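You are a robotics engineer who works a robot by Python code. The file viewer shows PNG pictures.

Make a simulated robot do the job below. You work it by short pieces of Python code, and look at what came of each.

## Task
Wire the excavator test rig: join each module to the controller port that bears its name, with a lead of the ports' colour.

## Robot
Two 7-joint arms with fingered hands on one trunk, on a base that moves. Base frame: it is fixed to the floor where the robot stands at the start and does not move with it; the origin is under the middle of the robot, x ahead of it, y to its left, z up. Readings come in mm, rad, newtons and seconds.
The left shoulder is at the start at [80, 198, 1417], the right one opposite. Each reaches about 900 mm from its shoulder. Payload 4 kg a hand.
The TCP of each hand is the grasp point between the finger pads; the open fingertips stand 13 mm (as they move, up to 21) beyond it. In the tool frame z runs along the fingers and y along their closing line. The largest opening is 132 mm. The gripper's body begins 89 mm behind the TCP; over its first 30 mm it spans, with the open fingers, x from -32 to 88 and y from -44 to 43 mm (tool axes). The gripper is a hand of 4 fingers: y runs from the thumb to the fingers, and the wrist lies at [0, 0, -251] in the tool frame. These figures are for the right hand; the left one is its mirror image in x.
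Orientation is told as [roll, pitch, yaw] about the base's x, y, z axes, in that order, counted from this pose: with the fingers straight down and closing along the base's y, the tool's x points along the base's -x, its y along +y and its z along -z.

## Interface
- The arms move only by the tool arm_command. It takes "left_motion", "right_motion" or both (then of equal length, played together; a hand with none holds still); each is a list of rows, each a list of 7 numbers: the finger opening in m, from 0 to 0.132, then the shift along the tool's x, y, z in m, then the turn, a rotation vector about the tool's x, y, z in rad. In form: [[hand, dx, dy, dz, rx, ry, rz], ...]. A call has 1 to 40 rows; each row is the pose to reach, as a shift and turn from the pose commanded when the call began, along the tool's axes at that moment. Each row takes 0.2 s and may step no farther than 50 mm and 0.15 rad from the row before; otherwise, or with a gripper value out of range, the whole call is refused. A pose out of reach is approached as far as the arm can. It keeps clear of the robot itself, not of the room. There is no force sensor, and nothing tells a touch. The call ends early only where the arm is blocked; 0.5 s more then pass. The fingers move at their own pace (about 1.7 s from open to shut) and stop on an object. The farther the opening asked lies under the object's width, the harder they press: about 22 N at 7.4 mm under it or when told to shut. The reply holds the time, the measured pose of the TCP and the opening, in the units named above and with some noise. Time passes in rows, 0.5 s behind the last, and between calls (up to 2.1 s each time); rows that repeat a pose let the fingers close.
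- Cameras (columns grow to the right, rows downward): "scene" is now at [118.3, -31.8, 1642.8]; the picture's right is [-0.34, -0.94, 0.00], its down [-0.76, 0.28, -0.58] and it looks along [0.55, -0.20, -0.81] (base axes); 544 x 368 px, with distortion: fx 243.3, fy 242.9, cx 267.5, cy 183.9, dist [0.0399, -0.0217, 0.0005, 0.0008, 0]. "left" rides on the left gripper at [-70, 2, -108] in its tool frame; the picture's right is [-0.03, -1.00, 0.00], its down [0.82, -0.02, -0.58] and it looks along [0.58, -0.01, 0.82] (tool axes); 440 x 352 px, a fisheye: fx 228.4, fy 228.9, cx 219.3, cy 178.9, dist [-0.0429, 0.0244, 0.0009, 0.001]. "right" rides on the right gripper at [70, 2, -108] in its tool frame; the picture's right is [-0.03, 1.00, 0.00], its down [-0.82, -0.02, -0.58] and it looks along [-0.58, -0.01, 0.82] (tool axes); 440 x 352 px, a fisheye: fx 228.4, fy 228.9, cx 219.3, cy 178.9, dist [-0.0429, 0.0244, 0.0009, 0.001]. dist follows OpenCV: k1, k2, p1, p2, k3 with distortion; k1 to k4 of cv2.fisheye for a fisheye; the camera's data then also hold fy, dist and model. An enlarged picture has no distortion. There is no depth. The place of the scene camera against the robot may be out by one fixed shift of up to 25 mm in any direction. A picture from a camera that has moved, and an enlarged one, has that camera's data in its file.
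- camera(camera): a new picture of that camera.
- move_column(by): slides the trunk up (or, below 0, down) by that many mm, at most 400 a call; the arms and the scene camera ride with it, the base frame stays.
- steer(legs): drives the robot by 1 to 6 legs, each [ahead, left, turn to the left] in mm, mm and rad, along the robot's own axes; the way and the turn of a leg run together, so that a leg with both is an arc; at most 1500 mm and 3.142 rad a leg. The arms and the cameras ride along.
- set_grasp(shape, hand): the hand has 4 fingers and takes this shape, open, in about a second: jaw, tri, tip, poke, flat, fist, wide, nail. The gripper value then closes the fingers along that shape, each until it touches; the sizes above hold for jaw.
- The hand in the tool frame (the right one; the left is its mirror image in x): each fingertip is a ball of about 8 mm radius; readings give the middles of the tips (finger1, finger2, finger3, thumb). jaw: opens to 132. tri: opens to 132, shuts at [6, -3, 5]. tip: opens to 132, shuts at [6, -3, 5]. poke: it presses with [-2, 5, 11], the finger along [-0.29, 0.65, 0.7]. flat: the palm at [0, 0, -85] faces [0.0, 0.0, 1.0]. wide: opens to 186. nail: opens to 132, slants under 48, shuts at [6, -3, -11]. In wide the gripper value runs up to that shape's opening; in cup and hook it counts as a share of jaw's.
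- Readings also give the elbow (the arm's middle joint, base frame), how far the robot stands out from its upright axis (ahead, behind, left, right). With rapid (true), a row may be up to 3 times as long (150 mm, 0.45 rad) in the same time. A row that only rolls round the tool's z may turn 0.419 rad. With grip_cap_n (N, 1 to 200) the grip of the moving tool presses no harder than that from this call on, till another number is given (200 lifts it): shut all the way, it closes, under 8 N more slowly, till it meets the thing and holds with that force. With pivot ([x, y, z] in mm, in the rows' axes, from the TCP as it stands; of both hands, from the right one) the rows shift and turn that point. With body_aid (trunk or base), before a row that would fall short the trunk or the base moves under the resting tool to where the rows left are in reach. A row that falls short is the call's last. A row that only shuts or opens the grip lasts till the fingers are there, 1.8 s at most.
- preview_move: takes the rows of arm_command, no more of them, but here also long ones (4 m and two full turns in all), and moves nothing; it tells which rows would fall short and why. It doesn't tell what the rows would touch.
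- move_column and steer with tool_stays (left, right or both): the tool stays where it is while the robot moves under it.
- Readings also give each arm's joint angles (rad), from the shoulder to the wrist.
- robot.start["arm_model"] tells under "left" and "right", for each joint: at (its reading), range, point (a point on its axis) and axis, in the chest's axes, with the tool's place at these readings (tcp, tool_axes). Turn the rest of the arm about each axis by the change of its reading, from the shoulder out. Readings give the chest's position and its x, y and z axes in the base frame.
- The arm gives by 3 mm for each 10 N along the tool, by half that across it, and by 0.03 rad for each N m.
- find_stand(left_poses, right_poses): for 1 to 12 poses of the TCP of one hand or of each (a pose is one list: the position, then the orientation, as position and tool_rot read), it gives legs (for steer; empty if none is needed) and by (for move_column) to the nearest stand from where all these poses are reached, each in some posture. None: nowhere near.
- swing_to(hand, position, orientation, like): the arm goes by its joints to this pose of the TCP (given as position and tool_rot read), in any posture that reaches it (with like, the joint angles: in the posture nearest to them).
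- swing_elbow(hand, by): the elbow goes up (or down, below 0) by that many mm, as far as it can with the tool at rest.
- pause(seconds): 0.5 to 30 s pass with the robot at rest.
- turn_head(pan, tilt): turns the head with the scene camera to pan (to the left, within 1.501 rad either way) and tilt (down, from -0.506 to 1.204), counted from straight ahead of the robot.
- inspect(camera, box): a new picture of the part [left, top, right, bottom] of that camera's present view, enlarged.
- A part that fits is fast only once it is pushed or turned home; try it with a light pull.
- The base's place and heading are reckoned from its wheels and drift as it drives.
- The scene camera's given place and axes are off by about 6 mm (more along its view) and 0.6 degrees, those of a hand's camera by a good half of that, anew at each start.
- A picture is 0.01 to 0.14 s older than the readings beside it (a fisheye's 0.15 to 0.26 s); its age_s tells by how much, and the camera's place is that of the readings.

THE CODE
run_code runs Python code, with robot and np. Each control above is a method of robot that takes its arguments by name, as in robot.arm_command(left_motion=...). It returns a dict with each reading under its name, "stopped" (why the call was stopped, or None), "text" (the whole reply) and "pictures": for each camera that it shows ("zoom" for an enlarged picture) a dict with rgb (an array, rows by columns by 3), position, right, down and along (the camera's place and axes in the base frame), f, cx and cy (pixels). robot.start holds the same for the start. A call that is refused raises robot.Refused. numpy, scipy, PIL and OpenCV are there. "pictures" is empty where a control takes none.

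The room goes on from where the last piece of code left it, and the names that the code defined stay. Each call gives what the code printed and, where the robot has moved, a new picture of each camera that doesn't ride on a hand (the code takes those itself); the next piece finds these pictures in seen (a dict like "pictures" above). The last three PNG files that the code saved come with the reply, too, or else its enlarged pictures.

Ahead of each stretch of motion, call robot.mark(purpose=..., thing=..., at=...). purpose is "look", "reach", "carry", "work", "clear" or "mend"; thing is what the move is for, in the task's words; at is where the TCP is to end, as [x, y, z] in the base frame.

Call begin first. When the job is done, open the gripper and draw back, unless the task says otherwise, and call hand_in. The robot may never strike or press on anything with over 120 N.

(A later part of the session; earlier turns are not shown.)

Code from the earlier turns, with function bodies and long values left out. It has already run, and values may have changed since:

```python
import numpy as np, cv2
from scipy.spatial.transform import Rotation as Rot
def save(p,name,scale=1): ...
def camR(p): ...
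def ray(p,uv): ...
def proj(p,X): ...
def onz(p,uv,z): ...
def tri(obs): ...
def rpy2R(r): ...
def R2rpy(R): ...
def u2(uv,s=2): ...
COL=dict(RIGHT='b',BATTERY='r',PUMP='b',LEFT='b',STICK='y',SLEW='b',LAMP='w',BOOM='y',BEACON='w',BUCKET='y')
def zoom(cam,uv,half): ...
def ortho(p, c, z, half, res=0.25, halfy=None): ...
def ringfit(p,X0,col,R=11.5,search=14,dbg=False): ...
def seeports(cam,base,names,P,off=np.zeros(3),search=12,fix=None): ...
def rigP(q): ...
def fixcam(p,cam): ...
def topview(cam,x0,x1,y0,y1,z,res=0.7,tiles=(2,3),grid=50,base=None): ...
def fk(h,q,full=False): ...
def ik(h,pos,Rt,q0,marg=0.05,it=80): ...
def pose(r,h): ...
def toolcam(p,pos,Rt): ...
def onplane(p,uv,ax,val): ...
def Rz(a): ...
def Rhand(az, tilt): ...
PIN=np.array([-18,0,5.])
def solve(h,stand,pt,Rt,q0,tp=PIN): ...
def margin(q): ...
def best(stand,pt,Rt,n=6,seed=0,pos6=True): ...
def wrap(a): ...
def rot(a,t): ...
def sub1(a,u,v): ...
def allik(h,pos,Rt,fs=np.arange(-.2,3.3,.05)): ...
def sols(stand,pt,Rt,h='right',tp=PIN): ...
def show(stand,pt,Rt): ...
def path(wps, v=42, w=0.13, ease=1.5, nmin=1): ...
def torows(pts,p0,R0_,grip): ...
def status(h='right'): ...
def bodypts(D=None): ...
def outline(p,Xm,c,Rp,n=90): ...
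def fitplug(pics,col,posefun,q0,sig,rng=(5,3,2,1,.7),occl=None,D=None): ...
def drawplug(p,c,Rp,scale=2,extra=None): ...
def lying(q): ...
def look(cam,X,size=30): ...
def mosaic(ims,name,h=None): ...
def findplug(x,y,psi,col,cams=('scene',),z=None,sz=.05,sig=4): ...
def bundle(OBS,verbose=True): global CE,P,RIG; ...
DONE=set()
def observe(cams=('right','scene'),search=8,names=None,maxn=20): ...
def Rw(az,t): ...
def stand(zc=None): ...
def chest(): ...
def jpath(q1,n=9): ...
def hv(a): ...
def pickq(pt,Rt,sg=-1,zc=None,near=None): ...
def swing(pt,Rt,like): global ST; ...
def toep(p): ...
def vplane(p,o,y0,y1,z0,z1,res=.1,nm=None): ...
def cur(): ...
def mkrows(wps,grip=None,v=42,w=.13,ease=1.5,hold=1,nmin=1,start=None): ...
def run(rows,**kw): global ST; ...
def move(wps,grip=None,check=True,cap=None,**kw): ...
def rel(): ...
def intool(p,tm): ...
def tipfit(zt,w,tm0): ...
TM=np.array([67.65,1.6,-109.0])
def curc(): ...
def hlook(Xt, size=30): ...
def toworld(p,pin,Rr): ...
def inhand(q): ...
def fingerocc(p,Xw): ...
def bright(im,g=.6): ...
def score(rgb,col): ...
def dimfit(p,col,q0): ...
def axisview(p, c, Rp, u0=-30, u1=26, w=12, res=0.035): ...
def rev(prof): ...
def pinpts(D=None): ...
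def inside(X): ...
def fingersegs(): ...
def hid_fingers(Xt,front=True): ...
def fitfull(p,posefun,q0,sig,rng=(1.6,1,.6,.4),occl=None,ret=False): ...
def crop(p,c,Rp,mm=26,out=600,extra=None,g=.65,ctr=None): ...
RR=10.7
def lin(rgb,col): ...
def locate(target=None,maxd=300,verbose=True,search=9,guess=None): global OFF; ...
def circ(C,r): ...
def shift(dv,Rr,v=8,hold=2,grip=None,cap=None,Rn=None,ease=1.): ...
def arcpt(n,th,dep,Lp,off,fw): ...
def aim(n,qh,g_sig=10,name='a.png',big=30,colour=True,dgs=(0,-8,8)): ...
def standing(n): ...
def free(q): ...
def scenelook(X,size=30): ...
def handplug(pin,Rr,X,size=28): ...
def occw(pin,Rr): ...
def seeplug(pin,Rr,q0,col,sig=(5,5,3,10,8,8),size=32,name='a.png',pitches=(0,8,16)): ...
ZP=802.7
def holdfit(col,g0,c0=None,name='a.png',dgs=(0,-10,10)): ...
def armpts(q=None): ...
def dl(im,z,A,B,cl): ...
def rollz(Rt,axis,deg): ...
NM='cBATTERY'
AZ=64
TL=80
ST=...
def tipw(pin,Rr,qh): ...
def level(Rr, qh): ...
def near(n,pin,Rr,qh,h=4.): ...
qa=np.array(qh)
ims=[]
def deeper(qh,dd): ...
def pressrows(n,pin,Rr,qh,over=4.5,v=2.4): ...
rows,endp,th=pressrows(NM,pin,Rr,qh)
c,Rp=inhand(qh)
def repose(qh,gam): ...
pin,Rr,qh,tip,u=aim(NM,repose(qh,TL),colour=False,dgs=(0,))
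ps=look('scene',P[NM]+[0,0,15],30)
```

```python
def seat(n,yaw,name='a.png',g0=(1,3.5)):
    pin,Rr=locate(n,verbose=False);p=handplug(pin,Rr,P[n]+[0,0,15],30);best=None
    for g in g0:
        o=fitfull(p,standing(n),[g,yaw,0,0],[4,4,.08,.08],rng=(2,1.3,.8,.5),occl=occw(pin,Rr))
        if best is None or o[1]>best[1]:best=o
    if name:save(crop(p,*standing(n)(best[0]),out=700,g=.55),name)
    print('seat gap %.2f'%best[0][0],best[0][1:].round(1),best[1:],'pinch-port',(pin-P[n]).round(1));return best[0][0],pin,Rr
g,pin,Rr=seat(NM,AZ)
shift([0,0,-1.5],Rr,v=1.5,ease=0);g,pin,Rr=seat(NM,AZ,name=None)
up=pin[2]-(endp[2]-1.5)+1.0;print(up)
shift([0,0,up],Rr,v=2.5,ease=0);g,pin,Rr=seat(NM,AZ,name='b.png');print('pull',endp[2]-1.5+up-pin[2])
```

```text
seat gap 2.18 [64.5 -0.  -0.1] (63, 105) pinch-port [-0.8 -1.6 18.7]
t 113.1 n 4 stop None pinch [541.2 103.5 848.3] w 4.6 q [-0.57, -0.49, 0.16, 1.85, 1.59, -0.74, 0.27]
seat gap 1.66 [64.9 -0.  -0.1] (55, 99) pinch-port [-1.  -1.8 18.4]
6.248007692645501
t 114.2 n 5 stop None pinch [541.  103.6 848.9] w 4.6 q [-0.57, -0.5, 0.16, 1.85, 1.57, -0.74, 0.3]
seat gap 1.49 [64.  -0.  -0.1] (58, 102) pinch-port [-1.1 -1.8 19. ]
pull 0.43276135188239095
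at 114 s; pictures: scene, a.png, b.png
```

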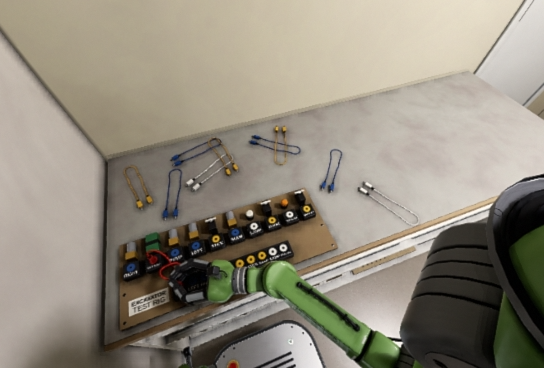

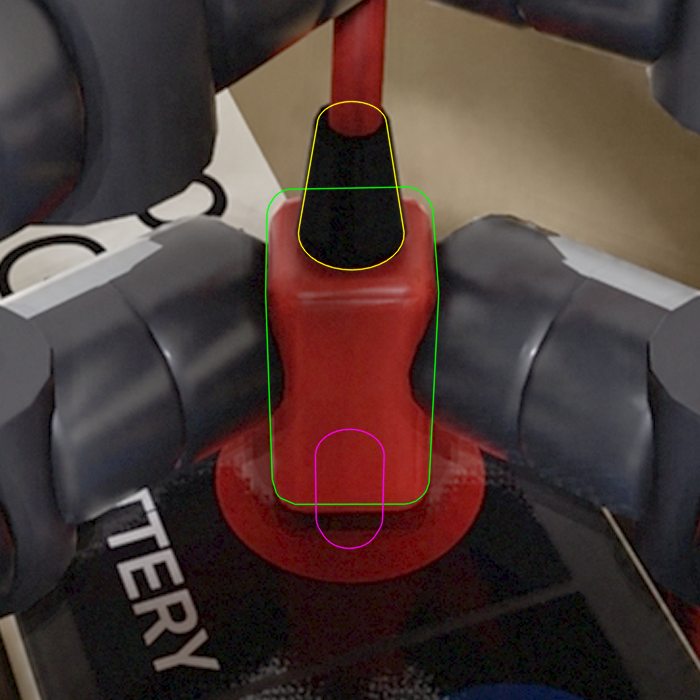

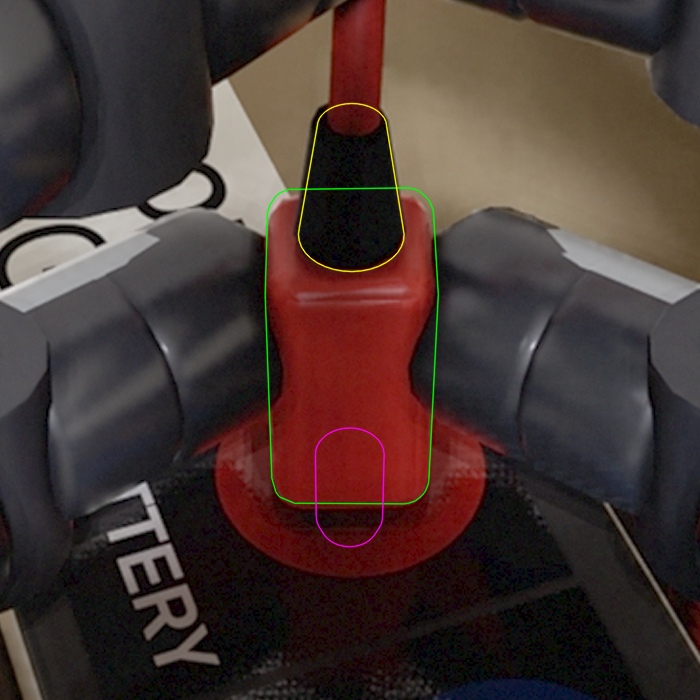

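```python
DONE.add(NM)
def release(w=.024,back=32,up=45):
    p,Rc_=cur();zt=Rc_[:,2];e=p-zt*back+[0,0,up]
    robot.mark(purpose='clear',thing='plug in its port',at=(e-Rc_@PIN).tolist())
    rows=[[w,0,0,0,0,0,0]]*2+mkrows([(p-zt*back*.6+[0,0,3],Rc_),(e,Rc_)],grip=w,v=28,hold=0,ease=1);run(rows)
release()
def check(n,yaw,name='b.png'):
    ps=look('scene',P[n]+[0,0,15],30);best=None
    for g in(1,3):
        o=fitfull(ps,standing(n),[g,yaw,0,0],[4,8,.1,.1],rng=(2,1.3,.8,.5))
        if best is None or o[1]>best[1]:best=o
    print(n,'gap %.2f'%best[0][0],best[0][1:].round(1),best[1:]);im=crop(ps,*standing(n)(best[0]),out=500,g=.6)
    if name:save(im,name)
    return im
check(NM,AZ)
topview('scene',450,1100,-650,300,ZP,res=0.7,tiles=(3,4))[0].save('a.png')
tests=[('B1',(783,71,808),-19,0),('mPUMP',P['mPUMP']+[0,0,20],45,72),('B3',(966,-283,808),42,55),('mLEFT',P['mLEFT']+[0,0,14],90,0),('mLEFT',P['mLEFT']+[0,0,14],120,0),('cLEFT',P['cLEFT']+[0,0,18],64,78),('B3b',(850,-225,808),130,0),('B4',(664,-421,808),-50,0),('mRIGHT',P['mRIGHT']+[0,0,20],5,72),('Y1',(864,137,808),5,22),('Y2',(863,-140,808),0,0)]
for zc in(1170,1220):
    print(zc)
    for n,p,az,t in tests:print(n.ljust(7),az,t,show(stand(zc),p,Rw(az,t)))
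```

```text
t 116.4 n 6 stop None pinch [525.7  74.2 898.6] w 24.6 q [-0.46, -0.64, 0.25, 2.03, 1.5, -0.91, 0.49]
cBATTERY gap 0.86 [39.8  0.2 -0.4] (41, 133)
1170
B1      -19 0  0.48 [-0.6, 1.0, 0.1, 0.6, 2.4, 2.2, -1.5]        0.02 [-0.6, 1.0, 0.5, 0.1, 0.6, -1.9, 3.0]       
mPUMP   45 72  0.06 [-0.7, -1.1, 1.5, 1.2, -2.8, 0.5, -2.2]      0.59 [-0.7, -0.6, 0.7, 1.8, 0.5, -0.8, 1.5]      
B3      42 55  0.06 [0.2, 1.0, 0.3, 0.2, -2.5, 1.3, 2.9]         0.39 [0.2, 1.0, 0.1, 0.4, 1.3, -1.3, 0.6]        
mLEFT   90 0  0.21 [-0.7, 0.0, 1.5, 0.5, 2.1, 2.5, 2.7]         0.21 [-0.7, 0.0, 1.5, 0.5, 1.0, -2.5, 1.6]       
mLEFT   120 0  0.19 [-0.7, -0.0, 1.4, 0.6, 2.0, 2.7, 2.1]        0.19 [-0.7, -0.0, 1.4, 0.6, 1.1, -2.7, 1.2]      
cLEFT   64 78  0.17 [-0.4, -0.5, 0.1, 2.3, -2.4, 1.1, -2.8]      0.47 [-0.4, -0.7, 0.5, 2.1, 1.3, -1.1, 0.8]      
B3b     130 0  0.51 [-0.1, 0.8, 0.3, 0.7, 2.3, 2.4, 1.6]         0.51 [-0.1, 0.8, 0.3, 0.7, 0.9, -2.4, 0.2]       
B4      -50 0  0.38 [0.4, 0.1, 1.3, 0.6, 2.2, 2.4, -2.1]         0.18 [0.4, 0.0, 1.5, 0.3, 0.8, -2.3, 2.8]        
mRIGHT  5 72  0.58 [-1.3, -0.1, 1.0, 0.9, 1.6, 1.4, -0.7]       0.11 [-1.3, -0.2, 1.6, 0.2, -0.9, -1.3, -2.9]    
Y1      5 22  -                                                 -                                                
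Y2      0 0  0.29 [-0.2, 1.3, -0.1, 0.3, 2.5, 1.9, -2.1]       0.29 [-0.2, 1.3, -0.1, 0.3, 0.6, -1.9, 2.3]      
1220
B1      -19 0  0.36 [-0.6, 1.1, 0.0, 0.5, 2.5, 2.0, -1.4]        0.08 [-0.6, 1.1, 0.3, 0.1, 0.5, -1.7, 2.9]       
mPUMP   45 72  0.16 [-0.7, -1.0, 1.4, 1.2, -2.6, 0.4, -2.3]      0.64 [-0.7, -0.4, 0.3, 1.9, 0.5, -0.7, 1.4]      
B3      42 55  -                                                 -                                                
mLEFT   90 0  0.27 [-0.7, 0.0, 1.1, 0.8, 2.1, 2.5, 2.7]         0.39 [-0.7, -0.0, 1.3, 0.6, 0.9, -2.4, 1.6]      
mLEFT   120 0  0.34 [-0.7, -0.1, 1.3, 0.7, 2.2, 2.4, 2.3]        0.34 [-0.7, -0.1, 1.3, 0.7, 0.9, -2.4, 1.0]      
cLEFT   64 78  -                                                 0.51 [-0.4, -0.6, 0.4, 2.0, 1.4, -1.0, 0.6]      
B3b     130 0  0.49 [-0.1, 0.8, 0.2, 0.8, 2.4, 2.2, 1.7]         0.62 [-0.1, 0.8, 0.2, 0.8, 0.8, -2.2, 0.1]       
B4      -50 0  0.51 [0.4, 0.1, 1.1, 0.7, 2.3, 2.4, -2.1]         0.27 [0.4, 0.0, 1.3, 0.4, 0.8, -2.2, 2.7]        
mRIGHT  5 72  0.58 [-1.3, -0.1, 1.0, 0.7, 1.6, 1.3, -0.6]       0.19 [-1.3, -0.2, 1.3, 0.3, -0.9, -1.3, -2.8]    
Y1      5 22  -                                                 -                                                
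Y2      0 0  -                                                 -
at 116 s; pictures: scene, b.png, a.png
```

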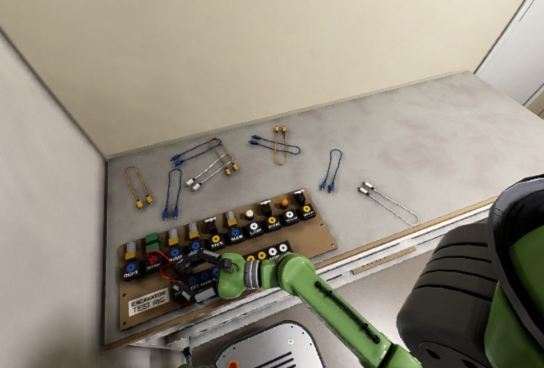

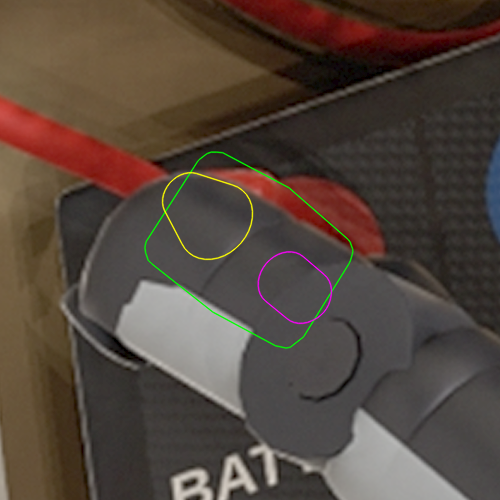

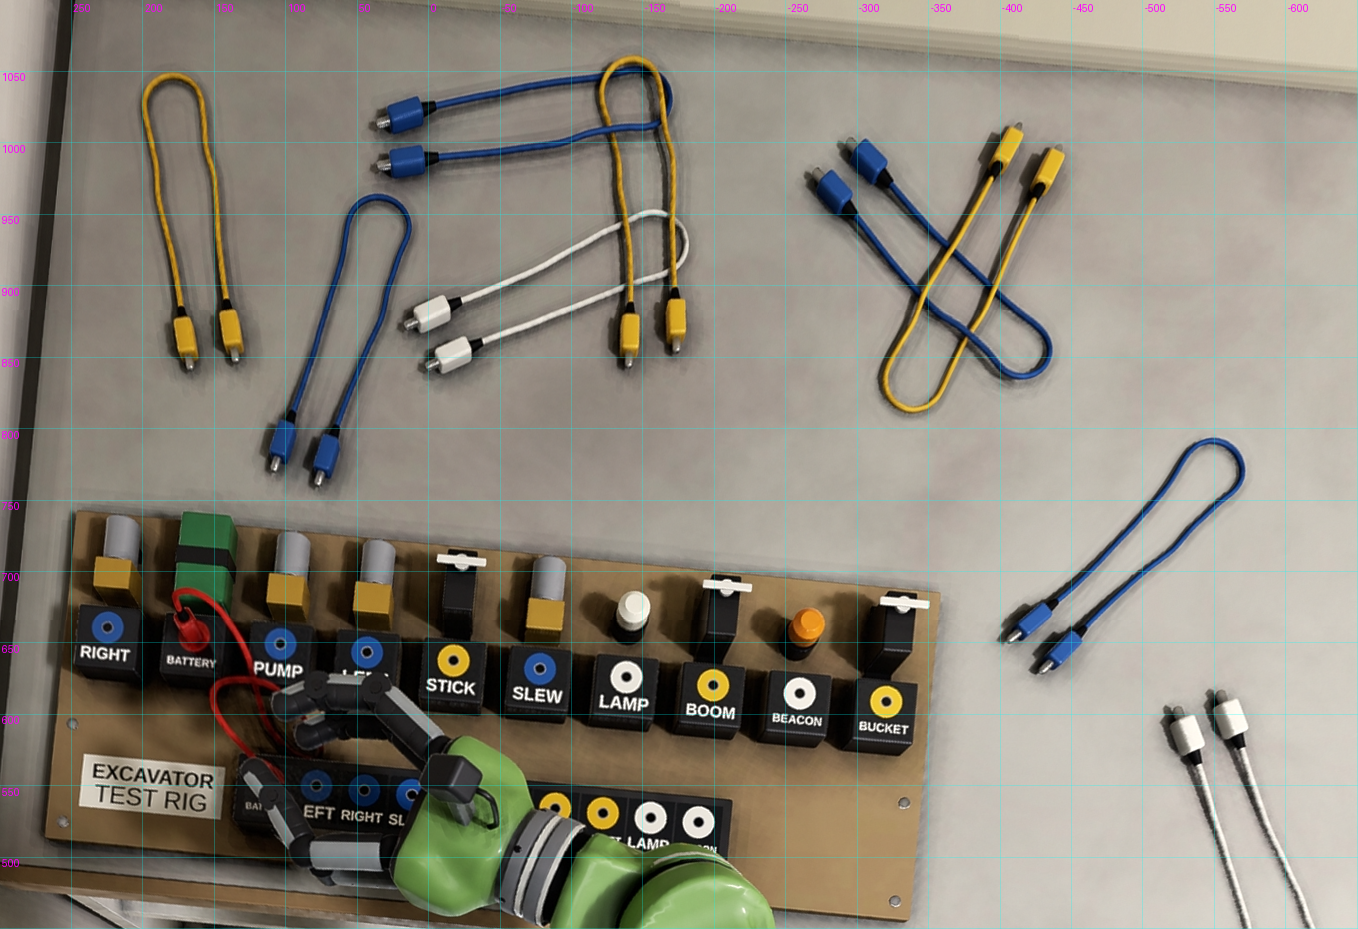

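```python
def scenefind(x,y,psi,col,z=None):
    z=z or ZP;p=look('scene',np.array([x,y,z]),26)
    q=fitplug([p],col,free,[x,y,z,psi,0,0],[4,4,.05,10,.5,.5])[0];o=fitfull(p,free,q,[2,2,.05,5,.5,.5],rng=(2,1.3,.8,.5))
    print('scene plug',o[0].round(1),o[1:]);return o[0]
def go(wps,grip=None,start=None,**kw):
    rows=mkrows(wps,grip,start=start,**kw)
    t=robot.preview_move(right_motion=rows)['text']
    if 'every row is in reach' not in t: raise RuntimeError(t)
    run(rows)
qp=scenefind(783,71,161,'b');qn=scenefind(791,101,163,'b')
c,Rp=free(qp);d=Rp[:,0];Rt=Rw(-6,0);pre=c-29*d+[0,0,30];DZ=90
robot.mark(purpose='reach',thing='blue lead for PUMP, first plug',at=(c-5*d+[0,0,5]-Rt@PIN).tolist())
go([((560,30,965),Rw(50,62)),((720,40,975),Rw(12,18)),(pre+[0,0,DZ],Rt)],grip=.021,hold=0)
ST=robot.move_column(by=-DZ);ST=robot.pause(seconds=.5);status()
pin,Rr=locate();print(pin,cur()[0],pre)
qp2=seeplug(pin,Rr,qp,'b',sig=(4,4,3,6,1,1),pitches=(0,),size=45)
check('cBATTERY',64)
```

```text
scene plug [780.4  71.5 802.7 161.5   0.3   0.7] (142, 162)
scene plug [790.4 102.2 802.7 161.7   0.1   0.4] (146, 164)
t 120.1 n 16 stop None pinch [808.8  64.6 921.6] w 20.6 q [-0.54, 1.36, -0.09, 0.27, 0.6, -1.87, 2.72]
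t 122.2 stop None right [826.6, 63.1, 835.9] [0.002, -0.005, 3.04] w 20.6 q [-0.543, 1.36, -0.113, 0.288, 0.592, -1.864, 2.712]
no rings
[813.14  68.27 828.76] [808.67  64.92 830.99] [807.92  62.32 832.84]
plug [775.   73.4 797.8 162.    0.1  -1.3] (119, 148)
cBATTERY gap 3.60 [62.8 -0.3  0.5] (85, 134)
at 122 s; pictures: scene, a.png, b.png
```

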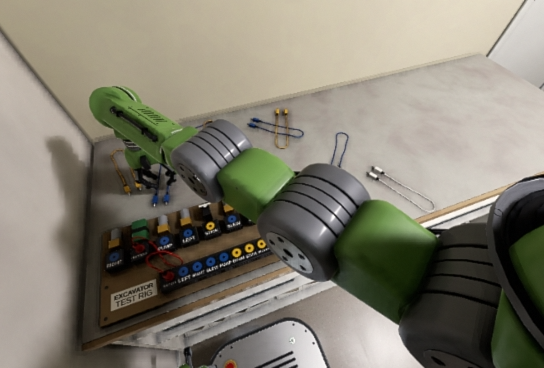

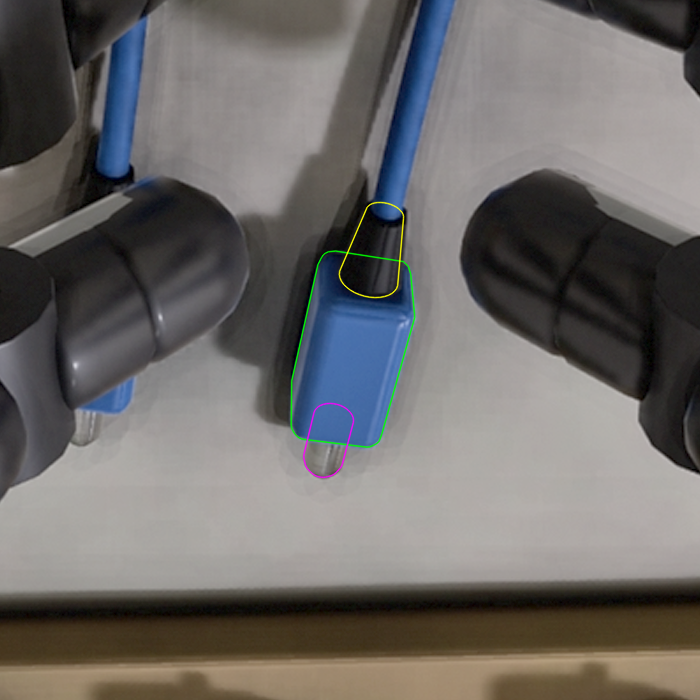

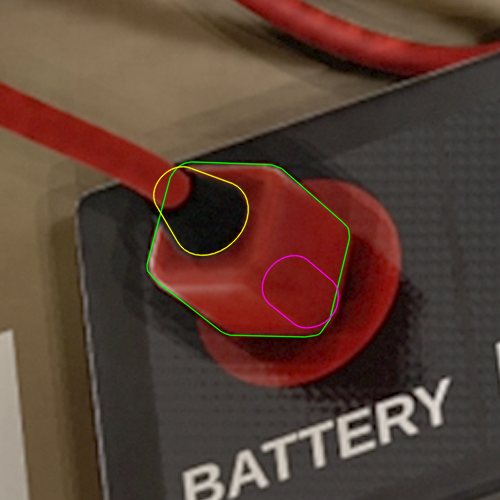

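```python
def sceneoff(n=None):
    b=fixcam(robot.camera(camera='scene')['pictures']['scene'],'scene');names=sorted([m for m in P if m not in DONE],key=lambda m:np.linalg.norm(P[m]-P[n]))[:4];o=[]
    for m in names:
        X,r_,q_=ringfit(look('scene',P[m],24),P[m],COL[m[1:]],R=RR,search=4)
        if q_>.8:o.append(X-P[m])
    return np.mean(o,0) if o else np.zeros(3)
def check(n,yaw,name='b.png',off=None):
    off=sceneoff(n) if off is None else off
    ps=dict(look('scene',P[n]+[0,0,15],30));ps['position']=ps['position']-off;best=None
    for g in(0.5,3):
        o=fitfull(ps,standing(n),[g,yaw,0,0],[4,8,.05,.05],rng=(2,1.3,.8,.5))
        if best is None or o[1]>best[1]:best=o
    print(n,'off',off.round(2),'gap %.2f'%best[0][0],best[0][1:].round(1),best[1:]);im=crop(ps,*standing(n)(best[0]),out=600,g=.6,extra=[circ(P[n],RR)])
    if name:save(im,name)
    return im
mosaic([check('cBATTERY',64,None),check('mBATTERY',122,None)],'b.png')
save(robot.inspect(camera='scene',box=[100,190,230,300])['pictures']['zoom'],'c.png',2)
```

```text
cBATTERY off [0.76 0.29 0.  ] gap 1.71 [61.3 -0.2  0.3] (64, 133)
mBATTERY off [0.98 0.44 0.  ] gap 0.25 [123.3  -0.1   0.1] (110, 130)
at 122 s; pictures: b.png, c.png
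```

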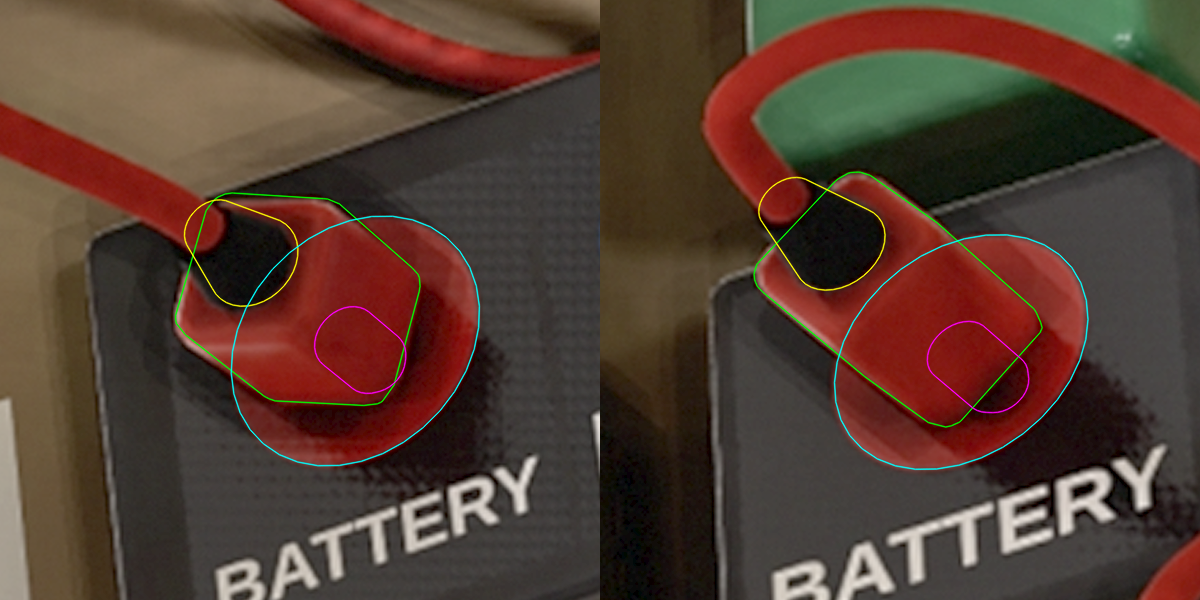

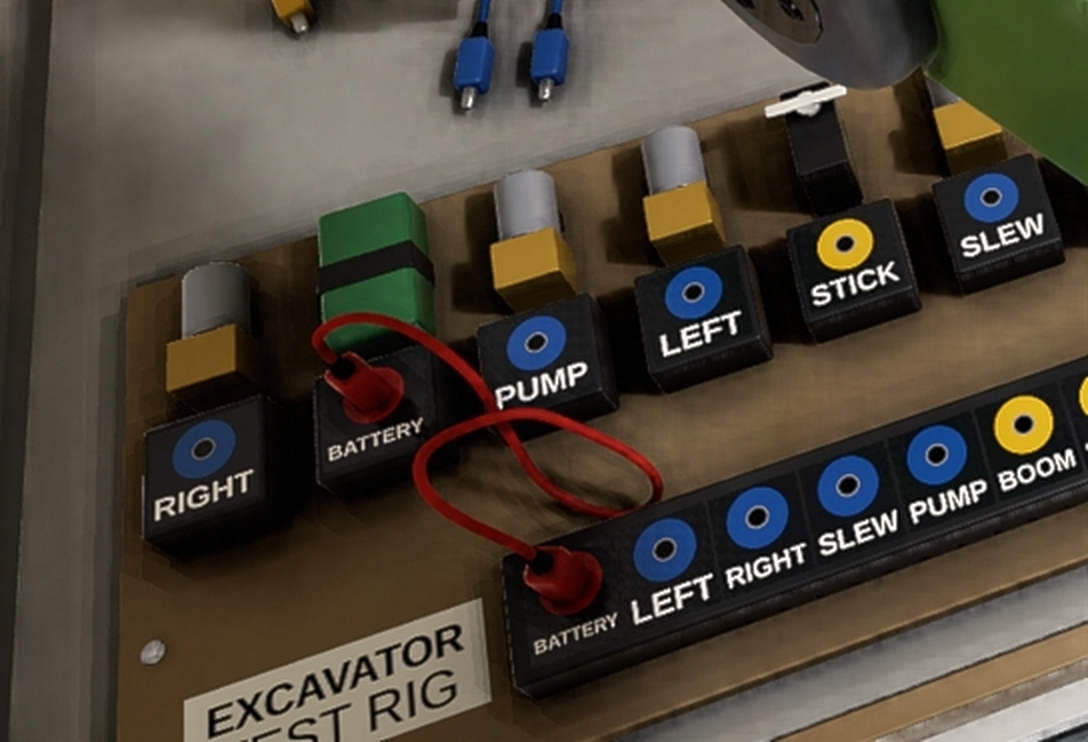

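```python
def onray(pin,Rr,q,z):
    cam=pin+Rr@(TM-PIN);c=np.array(q[:3]);q=np.array(q,float);q[:3]=cam+(c-cam)*(z-cam[2])/(c[2]-cam[2]);return q
def grasp(pin,Rr,q,Rt,slide=23,u=-5.,low=4.,w=.020,cap=15,mid=None):
    c,Rp=free(q);d=Rp[:,0];tg=c+u*d+[0,0,low];wps=[]
    if slide:wps+=[(tg-(slide+1)*d+[0,0,12],Rt),(tg-(slide-2)*d+[0,0,4.5],Rt),(tg-4*d+[0,0,3.2],Rt)]
    else:wps+=[(tg+[0,0,9],Rt)]
    wps+=[(tg,Rt)]
    rows=mkrows(wps,grip=w,v=8,w=.05,hold=0,start=(pin,Rr),ease=1);rows+=[[0.]+rows[-1][1:]]*2
    p0=cur()[0];run(rows,grip_cap_n=cap);print('short',(cur()[0]-p0-(tg-pin)).round(1),ST['right_fingertips'])
    return tg
qp2=onray(pin,Rr,qp2,pin[2]-30)
grasp(pin,Rr,qp2,Rt)
qh=holdfit('b',90)
```

```text
t 125.0 n 10 stop None pinch [777.8  67.9 809.1] w 1.7 q [-0.57, 0.92, 0.33, 0.44, 0.7, -2.08, 2.86]
short [ 1.7 -0.4  4.1] [[18.3, 9.0, 4.4], [-17.6, 12.5, 4.8], [-18.0, -13.1, 4.8], [17.9, -7.0, 6.2]]
inhand [-23.6  -0.3  12.4  89.8  -3.   -0.8] (104, 125) pinch u,off [-5.7 -0.1  7.3]
at 125 s; pictures: scene, a.png
```

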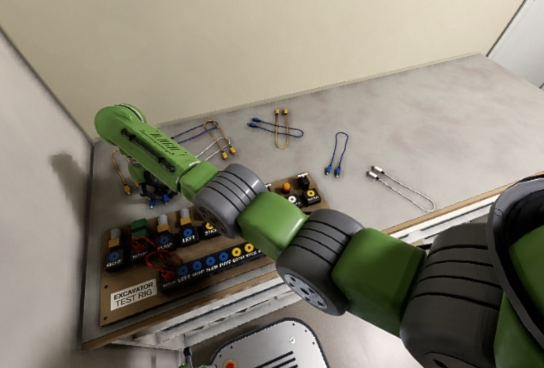

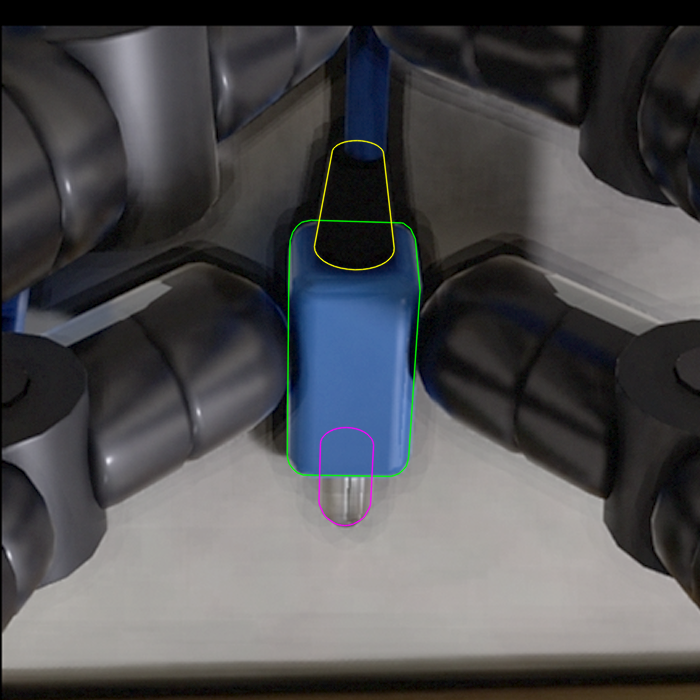

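```python
p,Rc_=cur();robot.mark(purpose='carry',thing='blue lead to the PUMP module',at=(P['mPUMP']+[0,0,45]).tolist())
run(mkrows([(p+[0,0,14],Rc_),(p+[-6,0,34],Rc_)],v=12,hold=1));print(ST['right_fingertips'])
qh=holdfit('b',90)
save(robot.inspect(camera='scene',box=[110,150,210,230])['pictures']['zoom'],'c.png',2)
```

```text
t 127.5 n 6 stop None pinch [771.8  66.7 839.7] w 0.0 q [-0.57, 0.85, 0.48, 0.44, 0.78, -2.2, 2.94]
[[17.9, 6.2, 6.6], [-18.0, 11.2, 5.5], [-17.0, -12.1, 5.1], [17.5, -1.8, 5.3]]
inhand [-23.7  -0.7  11.6  92.4  -2.9   0. ] (98, 118) pinch u,off [-5.4  0.4  6.8]
at 128 s; pictures: scene, a.png, c.png
```

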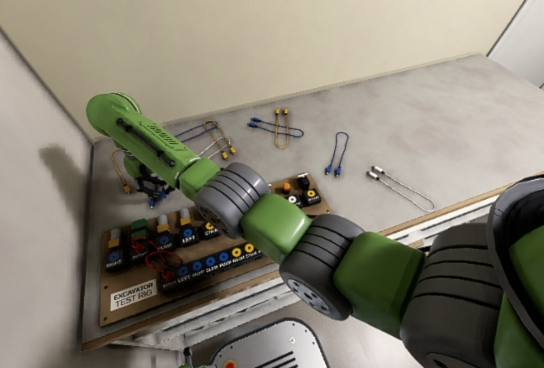

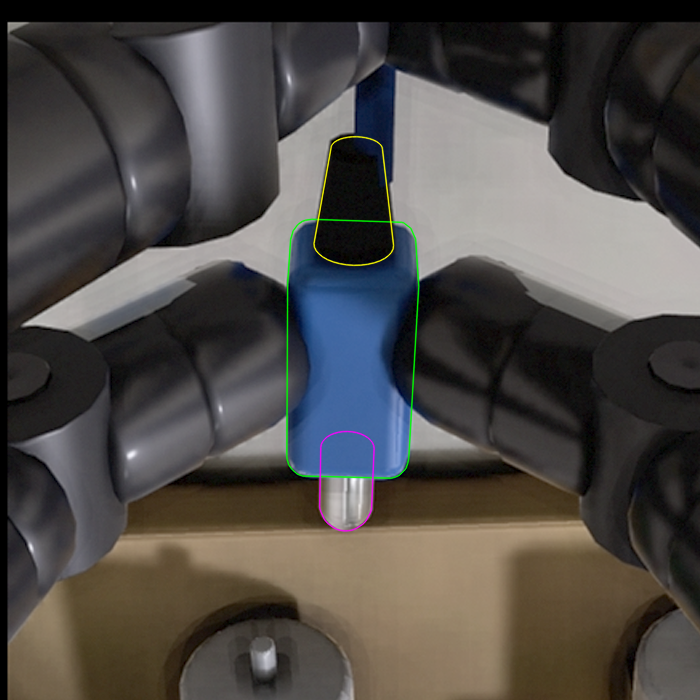

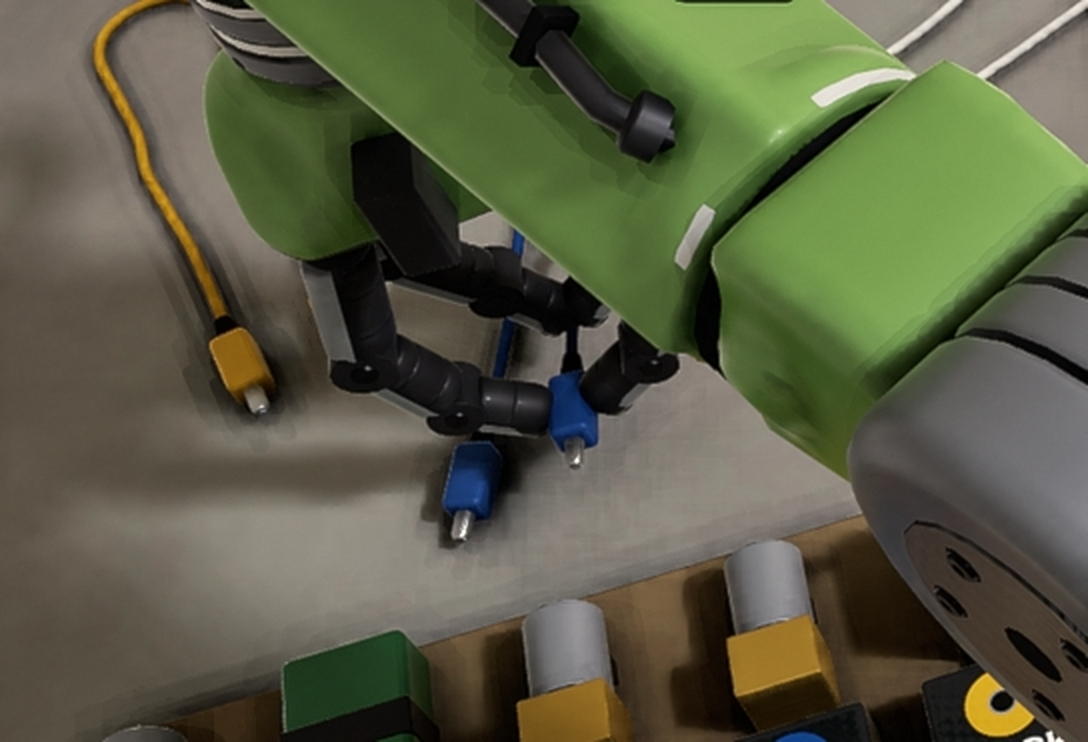

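```python
def setoff(qh,off):
    c,Rp=inhand(qh);o=abs(((PIN-c)@Rp)[2]);r=(c-TM)/np.linalg.norm(c-TM);return deeper(qh,(off-o)/abs(r@Rp[:,2]))
def offof(qh):c,Rp=inhand(qh);return abs(((PIN-c)@Rp)[2])
def hover(n,az,tl,qh,h=17):
    Rt=level(Rw(az,tl),qh);return P[n]+[0,0,h]-tipw(np.zeros(3),Rt,qh)[0],Rt
def aim2(n,qh,offp,name='a.png',colour=True):
    pin,Rr,q,tip,u=aim(n,qh,name=name,colour=colour,dgs=(0,-6,6) if colour else (0,))
    q=setoff(q,.35*offof(q)+.65*offp);tip,u=tipw(pin,Rr,q);print('  blended off %.1f'%offof(q),'tip-port',(tip-P[n]).round(1))
    return pin,Rr,q
NM='mPUMP';AZ=46;TL=76;OP=6.2;qh=setoff(qh,OP);hov,Rt=hover(NM,AZ,TL,qh)
p,Rc_=cur()
go([(p+[-25,5,50],Rw(6,16)),((680,88,915),Rw(30,55)),(hov+[4,0,24],Rw(AZ-2,TL-3)),(hov,Rt)],hold=2,v=36)
pin,Rr,qh=aim2(NM,qh,OP)
save(robot.inspect(camera='scene',box=[100,150,260,300])['pictures']['zoom'],'c.png',2)
```

```text
t 131.6 n 17 stop None pinch [634.4  98.9 871.8] w 0.0 q [-0.68, -0.48, 0.47, 1.97, 0.53, -0.77, 1.41]
inhand [-22.4  -0.5  10.2  92.8  -2.7   1.8] (103, 118) pinch u,off [-4.2  0.5  5.4] | axis [-0.2  -0.21 -0.96] tilt 16.8 tip-port [-0.7  0.7 19.4] pinch-port [ 0.6  1.8 43.6] OFF [ 3.   0.2 -2.1]
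  blended off 5.9 tip-port [-0.4  1.  18.9]
at 132 s; pictures: scene, a.png, c.png
```

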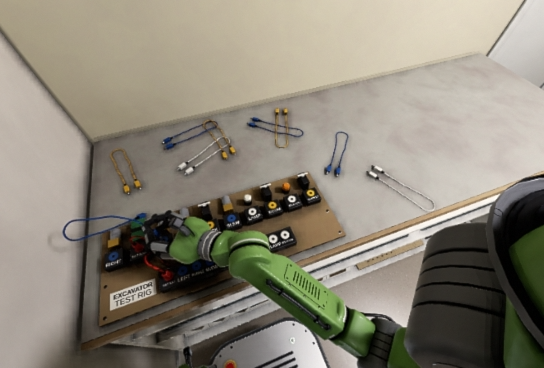

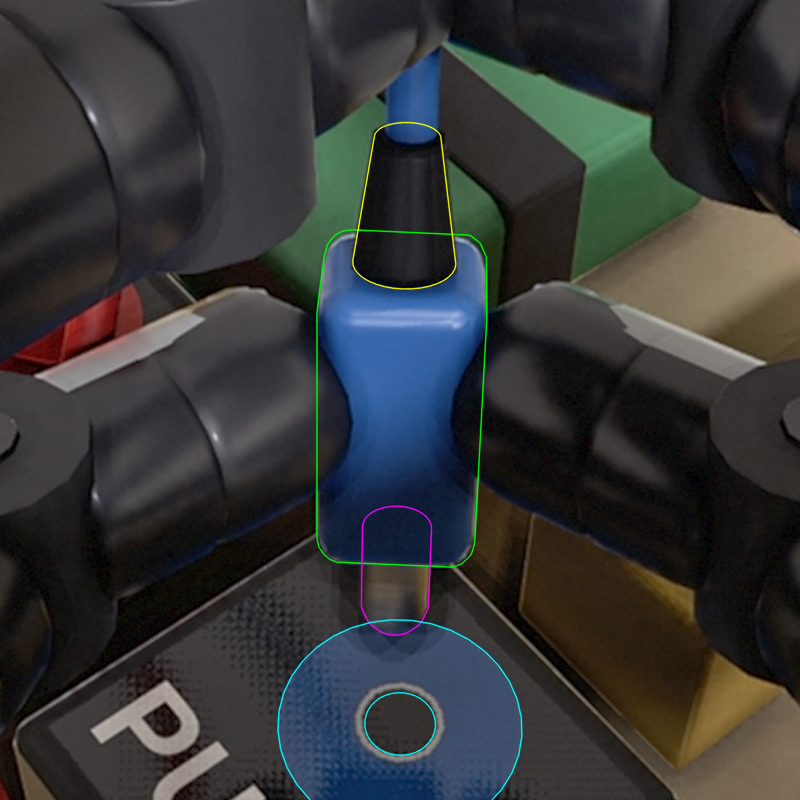

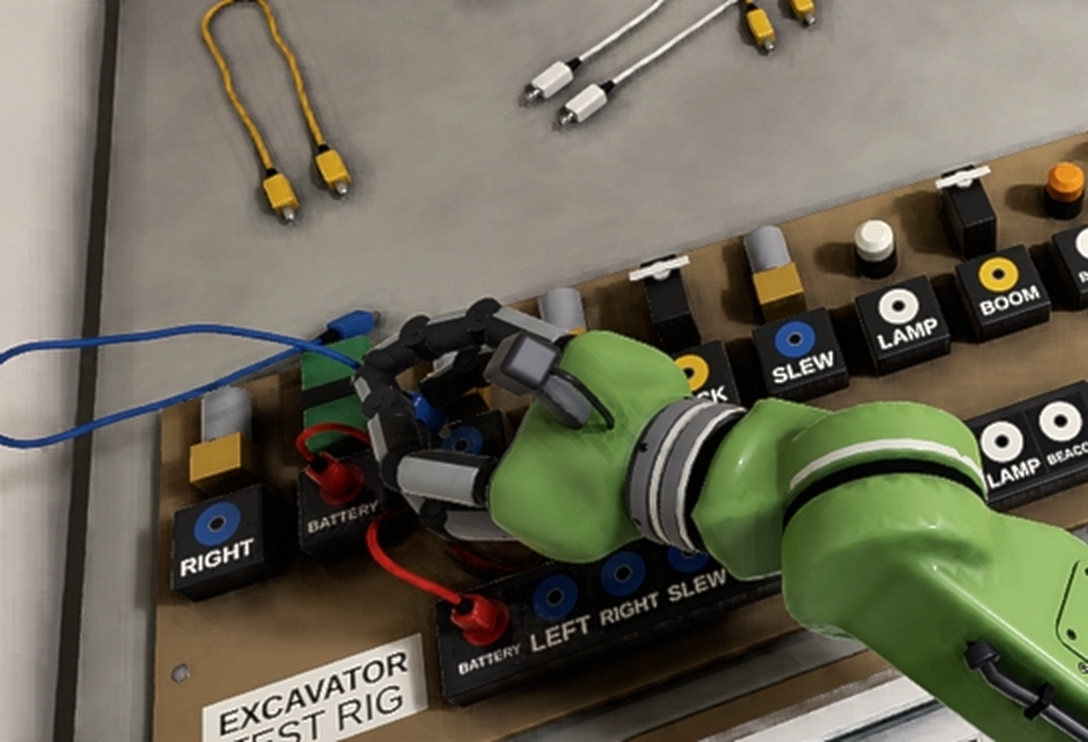

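```python
robot.mark(purpose='work',thing='blue lead: plug into the PUMP module',at=(P[NM]+[0,0,17]-Rr@PIN).tolist())
near(NM,pin,Rr,qh)
pin,Rr,qh=aim2(NM,qh,5.9,colour=False)
ps=dict(look('scene',P[NM]+[0,0,15],30));ps['position']=ps['position']-sceneoff(NM)
c,Rp=inhand(qh);save(crop(ps,pin+Rr@(c-PIN),Rr@Rp,mm=24,out=640,ctr=P[NM]+[0,0,15],extra=[circ(P[NM],RR)],g=.5),'b.png')
```

```text
t 133.2 n 6 stop None pinch [635.5  98.  855.6] w 0.0 q [-0.68, -0.48, 0.44, 1.95, 0.54, -0.71, 1.36]
inhand [-21.8  -0.3   9.7  91.5  -1.7   0.6] (102, 119) pinch u,off [-3.7  0.3  4.8] | axis [-0.17 -0.21 -0.96] tilt 15.6 tip-port [-0.   0.1  3. ] pinch-port [ 0.8  1.5 26.6] OFF [ 4.4  2.2 -2.6]
  blended off 5.5 tip-port [0.4 0.4 2.4]
at 136 s; pictures: scene, a.png, b.png
```

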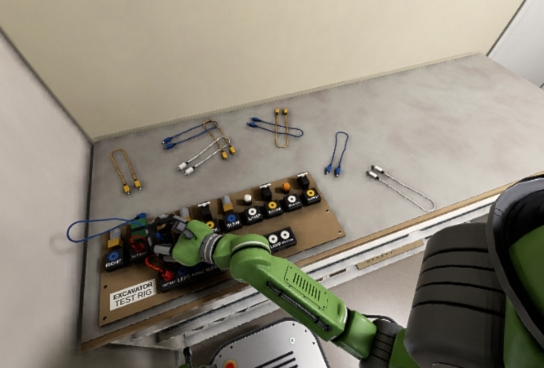

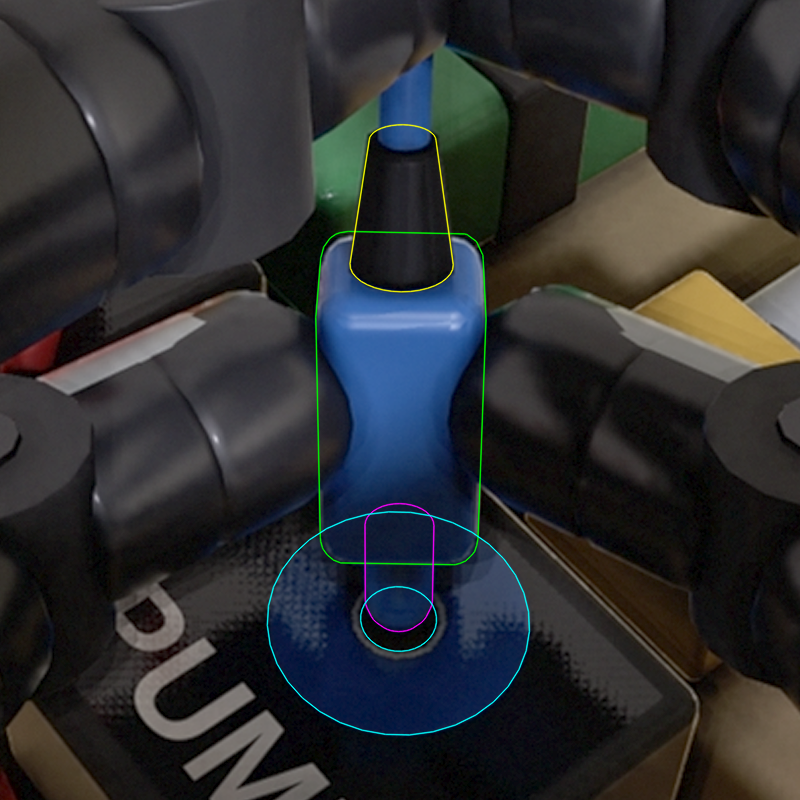

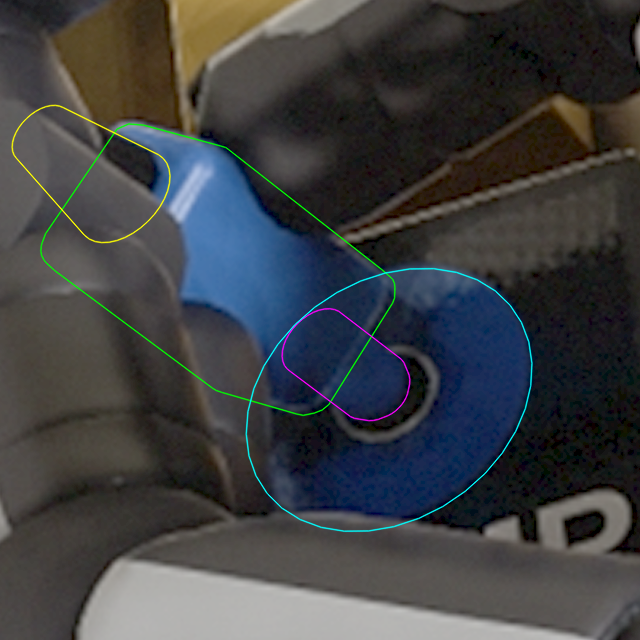

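```python
def press(n,pin,Rr,qh,az,over=4.5):
    global ENDP
    rows,ENDP,th=pressrows(n,pin,Rr,qh,over);run(rows,grip_cap_n=22)
    g,pin,Rr=seat(n,az);print('short of command',(pin-ENDP).round(1),ST['right_fingertips']);return g,pin,Rr
def pull(n,pin,Rr,az,by=1.4):
    up=pin[2]-ENDP[2]+by;shift([0,0,up],Rr,v=2.5,ease=0);g,p2_,Rr=seat(n,az,name='b.png');print('pull mm',round(ENDP[2]+up-p2_[2],2),'hand rose',round(p2_[2]-pin[2],2));return g
g,pin,Rr=press(NM,pin,Rr,qh,AZ)
```

```text
t 138.2 n 10 stop None pinch [630.7  93.6 845.5] w 0.0 q [-0.67, -0.49, 0.41, 1.94, 0.57, -0.66, 1.3]
seat gap 2.12 [48.1 -0.3  0.4] (57, 99) pinch-port [-3.1 -2.7 17.1]
short of command [0.6 1.4 4.5] [[17.9, 6.0, 5.1], [-18.9, 9.8, 5.0], [-17.4, -11.2, 4.8], [17.7, -0.1, 4.8]]
at 138 s; pictures: scene, a.png
```

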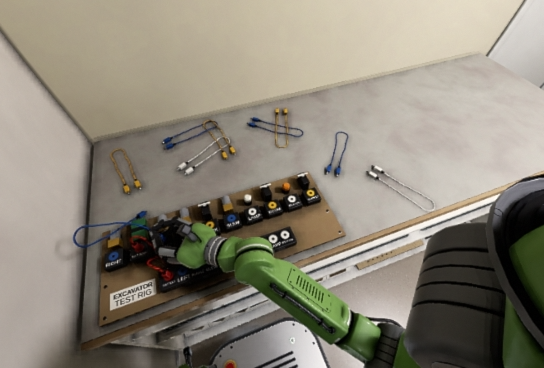

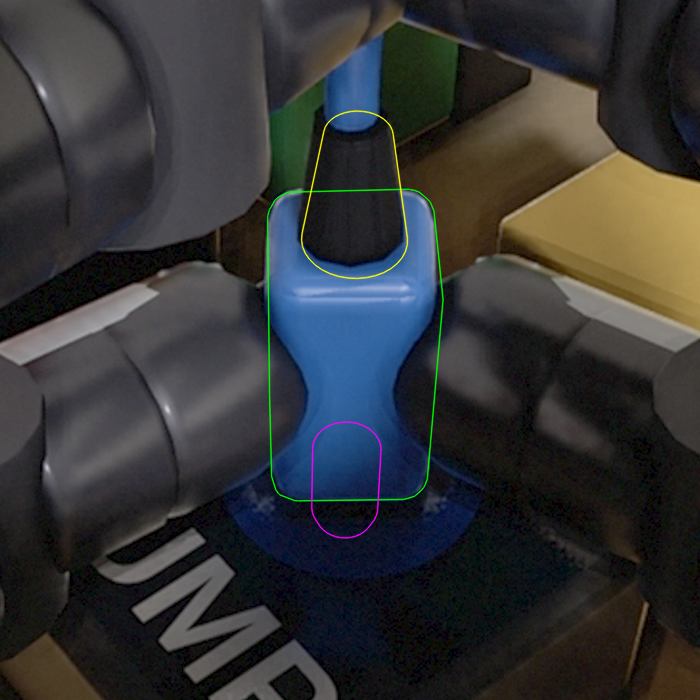

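```python
def standing(n):
    def f(q):
        M=Rz(np.radians(q[1]))@np.array([[0,0,1],[0,1,0],[-1,0,0.]]);T=Rot.from_rotvec(np.radians([q[2],q[3],0])).as_matrix()
        return P[n]+[0,0,-3]+T@[0,0,15+q[0]],T@M
    return f
def seat(n,yaw,name='a.png',g0=(.7,3)):
    pin,Rr=locate(n,verbose=False);p=handplug(pin,Rr,P[n]+[0,0,15],30);best=None
    for g in g0:
        for tl in(-3,0,3):
            o=fitfull(p,standing(n),[g,yaw,-tl*np.sin(np.radians(yaw)),tl*np.cos(np.radians(yaw))],[4,4,3,3],rng=(1.6,1.1,.7,.45),occl=occw(pin,Rr))
            if best is None or o[1]>best[1]:best=o
    if name:save(crop(p,*standing(n)(best[0]),out=700,g=.55),name)
    print('seat gap %.2f'%best[0][0],best[0][1:].round(1),best[1:],'pinch-port',(pin-P[n]).round(1));return best[0][0],pin,Rr
def check(n,yaw,name='b.png',off=None):
    off=sceneoff(n) if off is None else off
    ps=dict(look('scene',P[n]+[0,0,15],30));ps['position']=ps['position']-off;best=None
    for g in(0.5,3):
        o=fitfull(ps,standing(n),[g,yaw,0,0],[4,8,.7,.7],rng=(2,1.3,.8,.5))
        if best is None or o[1]>best[1]:best=o
    print(n,'off',off.round(2),'gap %.2f'%best[0][0],best[0][1:].round(1),best[1:]);im=crop(ps,*standing(n)(best[0]),out=600,g=.6,extra=[circ(P[n],RR)])
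    if name:save(im,name)
    return im
g,pin,Rr=seat(NM,AZ)
if g<1.8: g=pull(NM,pin,Rr,AZ)
```

```text
seat gap 1.43 [44.1 -3.7  1.2] (76, 102) pinch-port [-3.2 -2.7 17.2]
t 139.4 n 5 stop None pinch [630.7  93.2 845.9] w 0.0 q [-0.67, -0.49, 0.42, 1.95, 0.57, -0.68, 1.31]
seat gap 1.16 [44.2 -3.4  1.6] (84, 103) pinch-port [-3.1 -2.9 17.5]
pull mm 1.06 hand rose 0.34
at 139 s; pictures: scene, a.png, b.png
```

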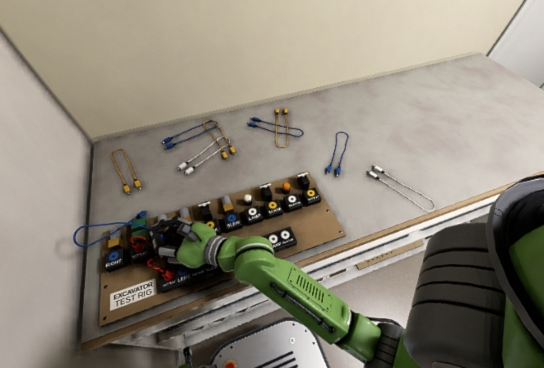

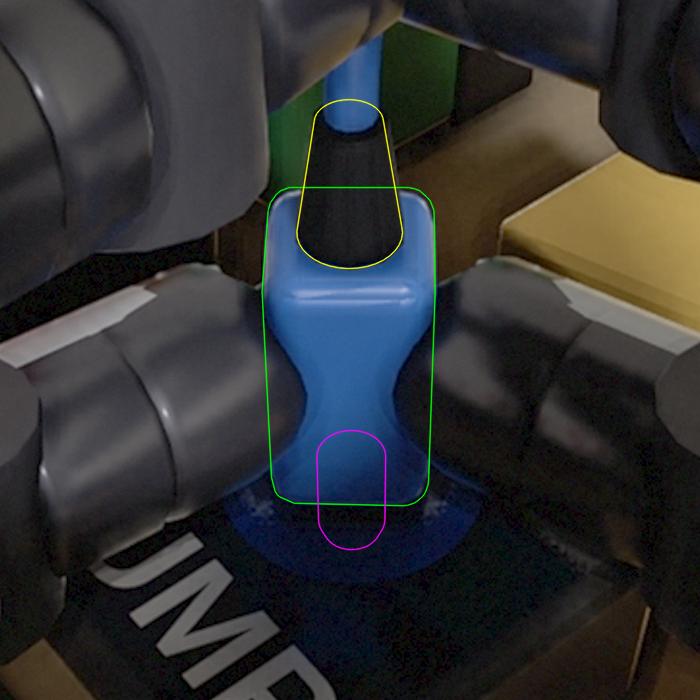

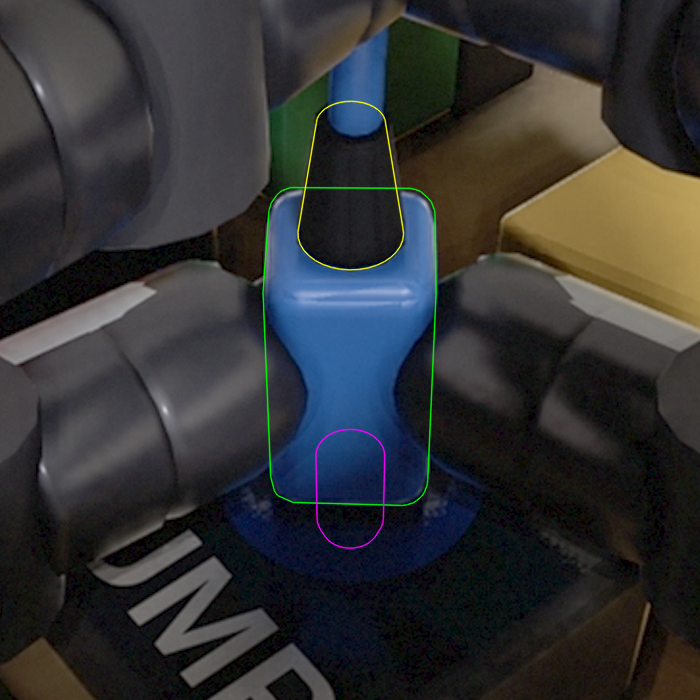

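```python
DONE.add(NM)
def release(n,az,w=.024,back=32,up=45,go_on=True):
    p,Rc_=cur();zt=Rc_[:,2];e=p-zt*back+[0,0,up]
    robot.mark(purpose='clear',thing='plug in its port',at=(e-Rc_@PIN).tolist())
    run([[w,0,0,0,0,0,0]]*2);g,_,_=seat(n,az,name='b.png')
    if go_on and g<2.0:run(mkrows([(p-zt*back*.6+[0,0,5],Rc_),(e,Rc_)],grip=w,v=28,hold=0,ease=1))
    return g
release(NM,AZ,back=22,up=60)
topview('scene',450,1100,-450,350,ZP,res=0.65,tiles=(3,4))[0].save('a.png')
```

```text
t 140.6 n 2 stop None pinch [629.6  92.4 847. ] w 25.2 q [-0.66, -0.5, 0.42, 1.95, 0.57, -0.69, 1.32]
seat gap 0.79 [46.5 -1.2 -0.2] (112, 140) pinch-port [-4.2 -5.  17.9]
t 141.8 n 4 stop None pinch [614.8  78.9 910.3] w 25.3 q [-0.65, -0.58, 0.55, 2.09, 0.56, -0.9, 1.46]
at 142 s; pictures: scene, b.png, a.png
```

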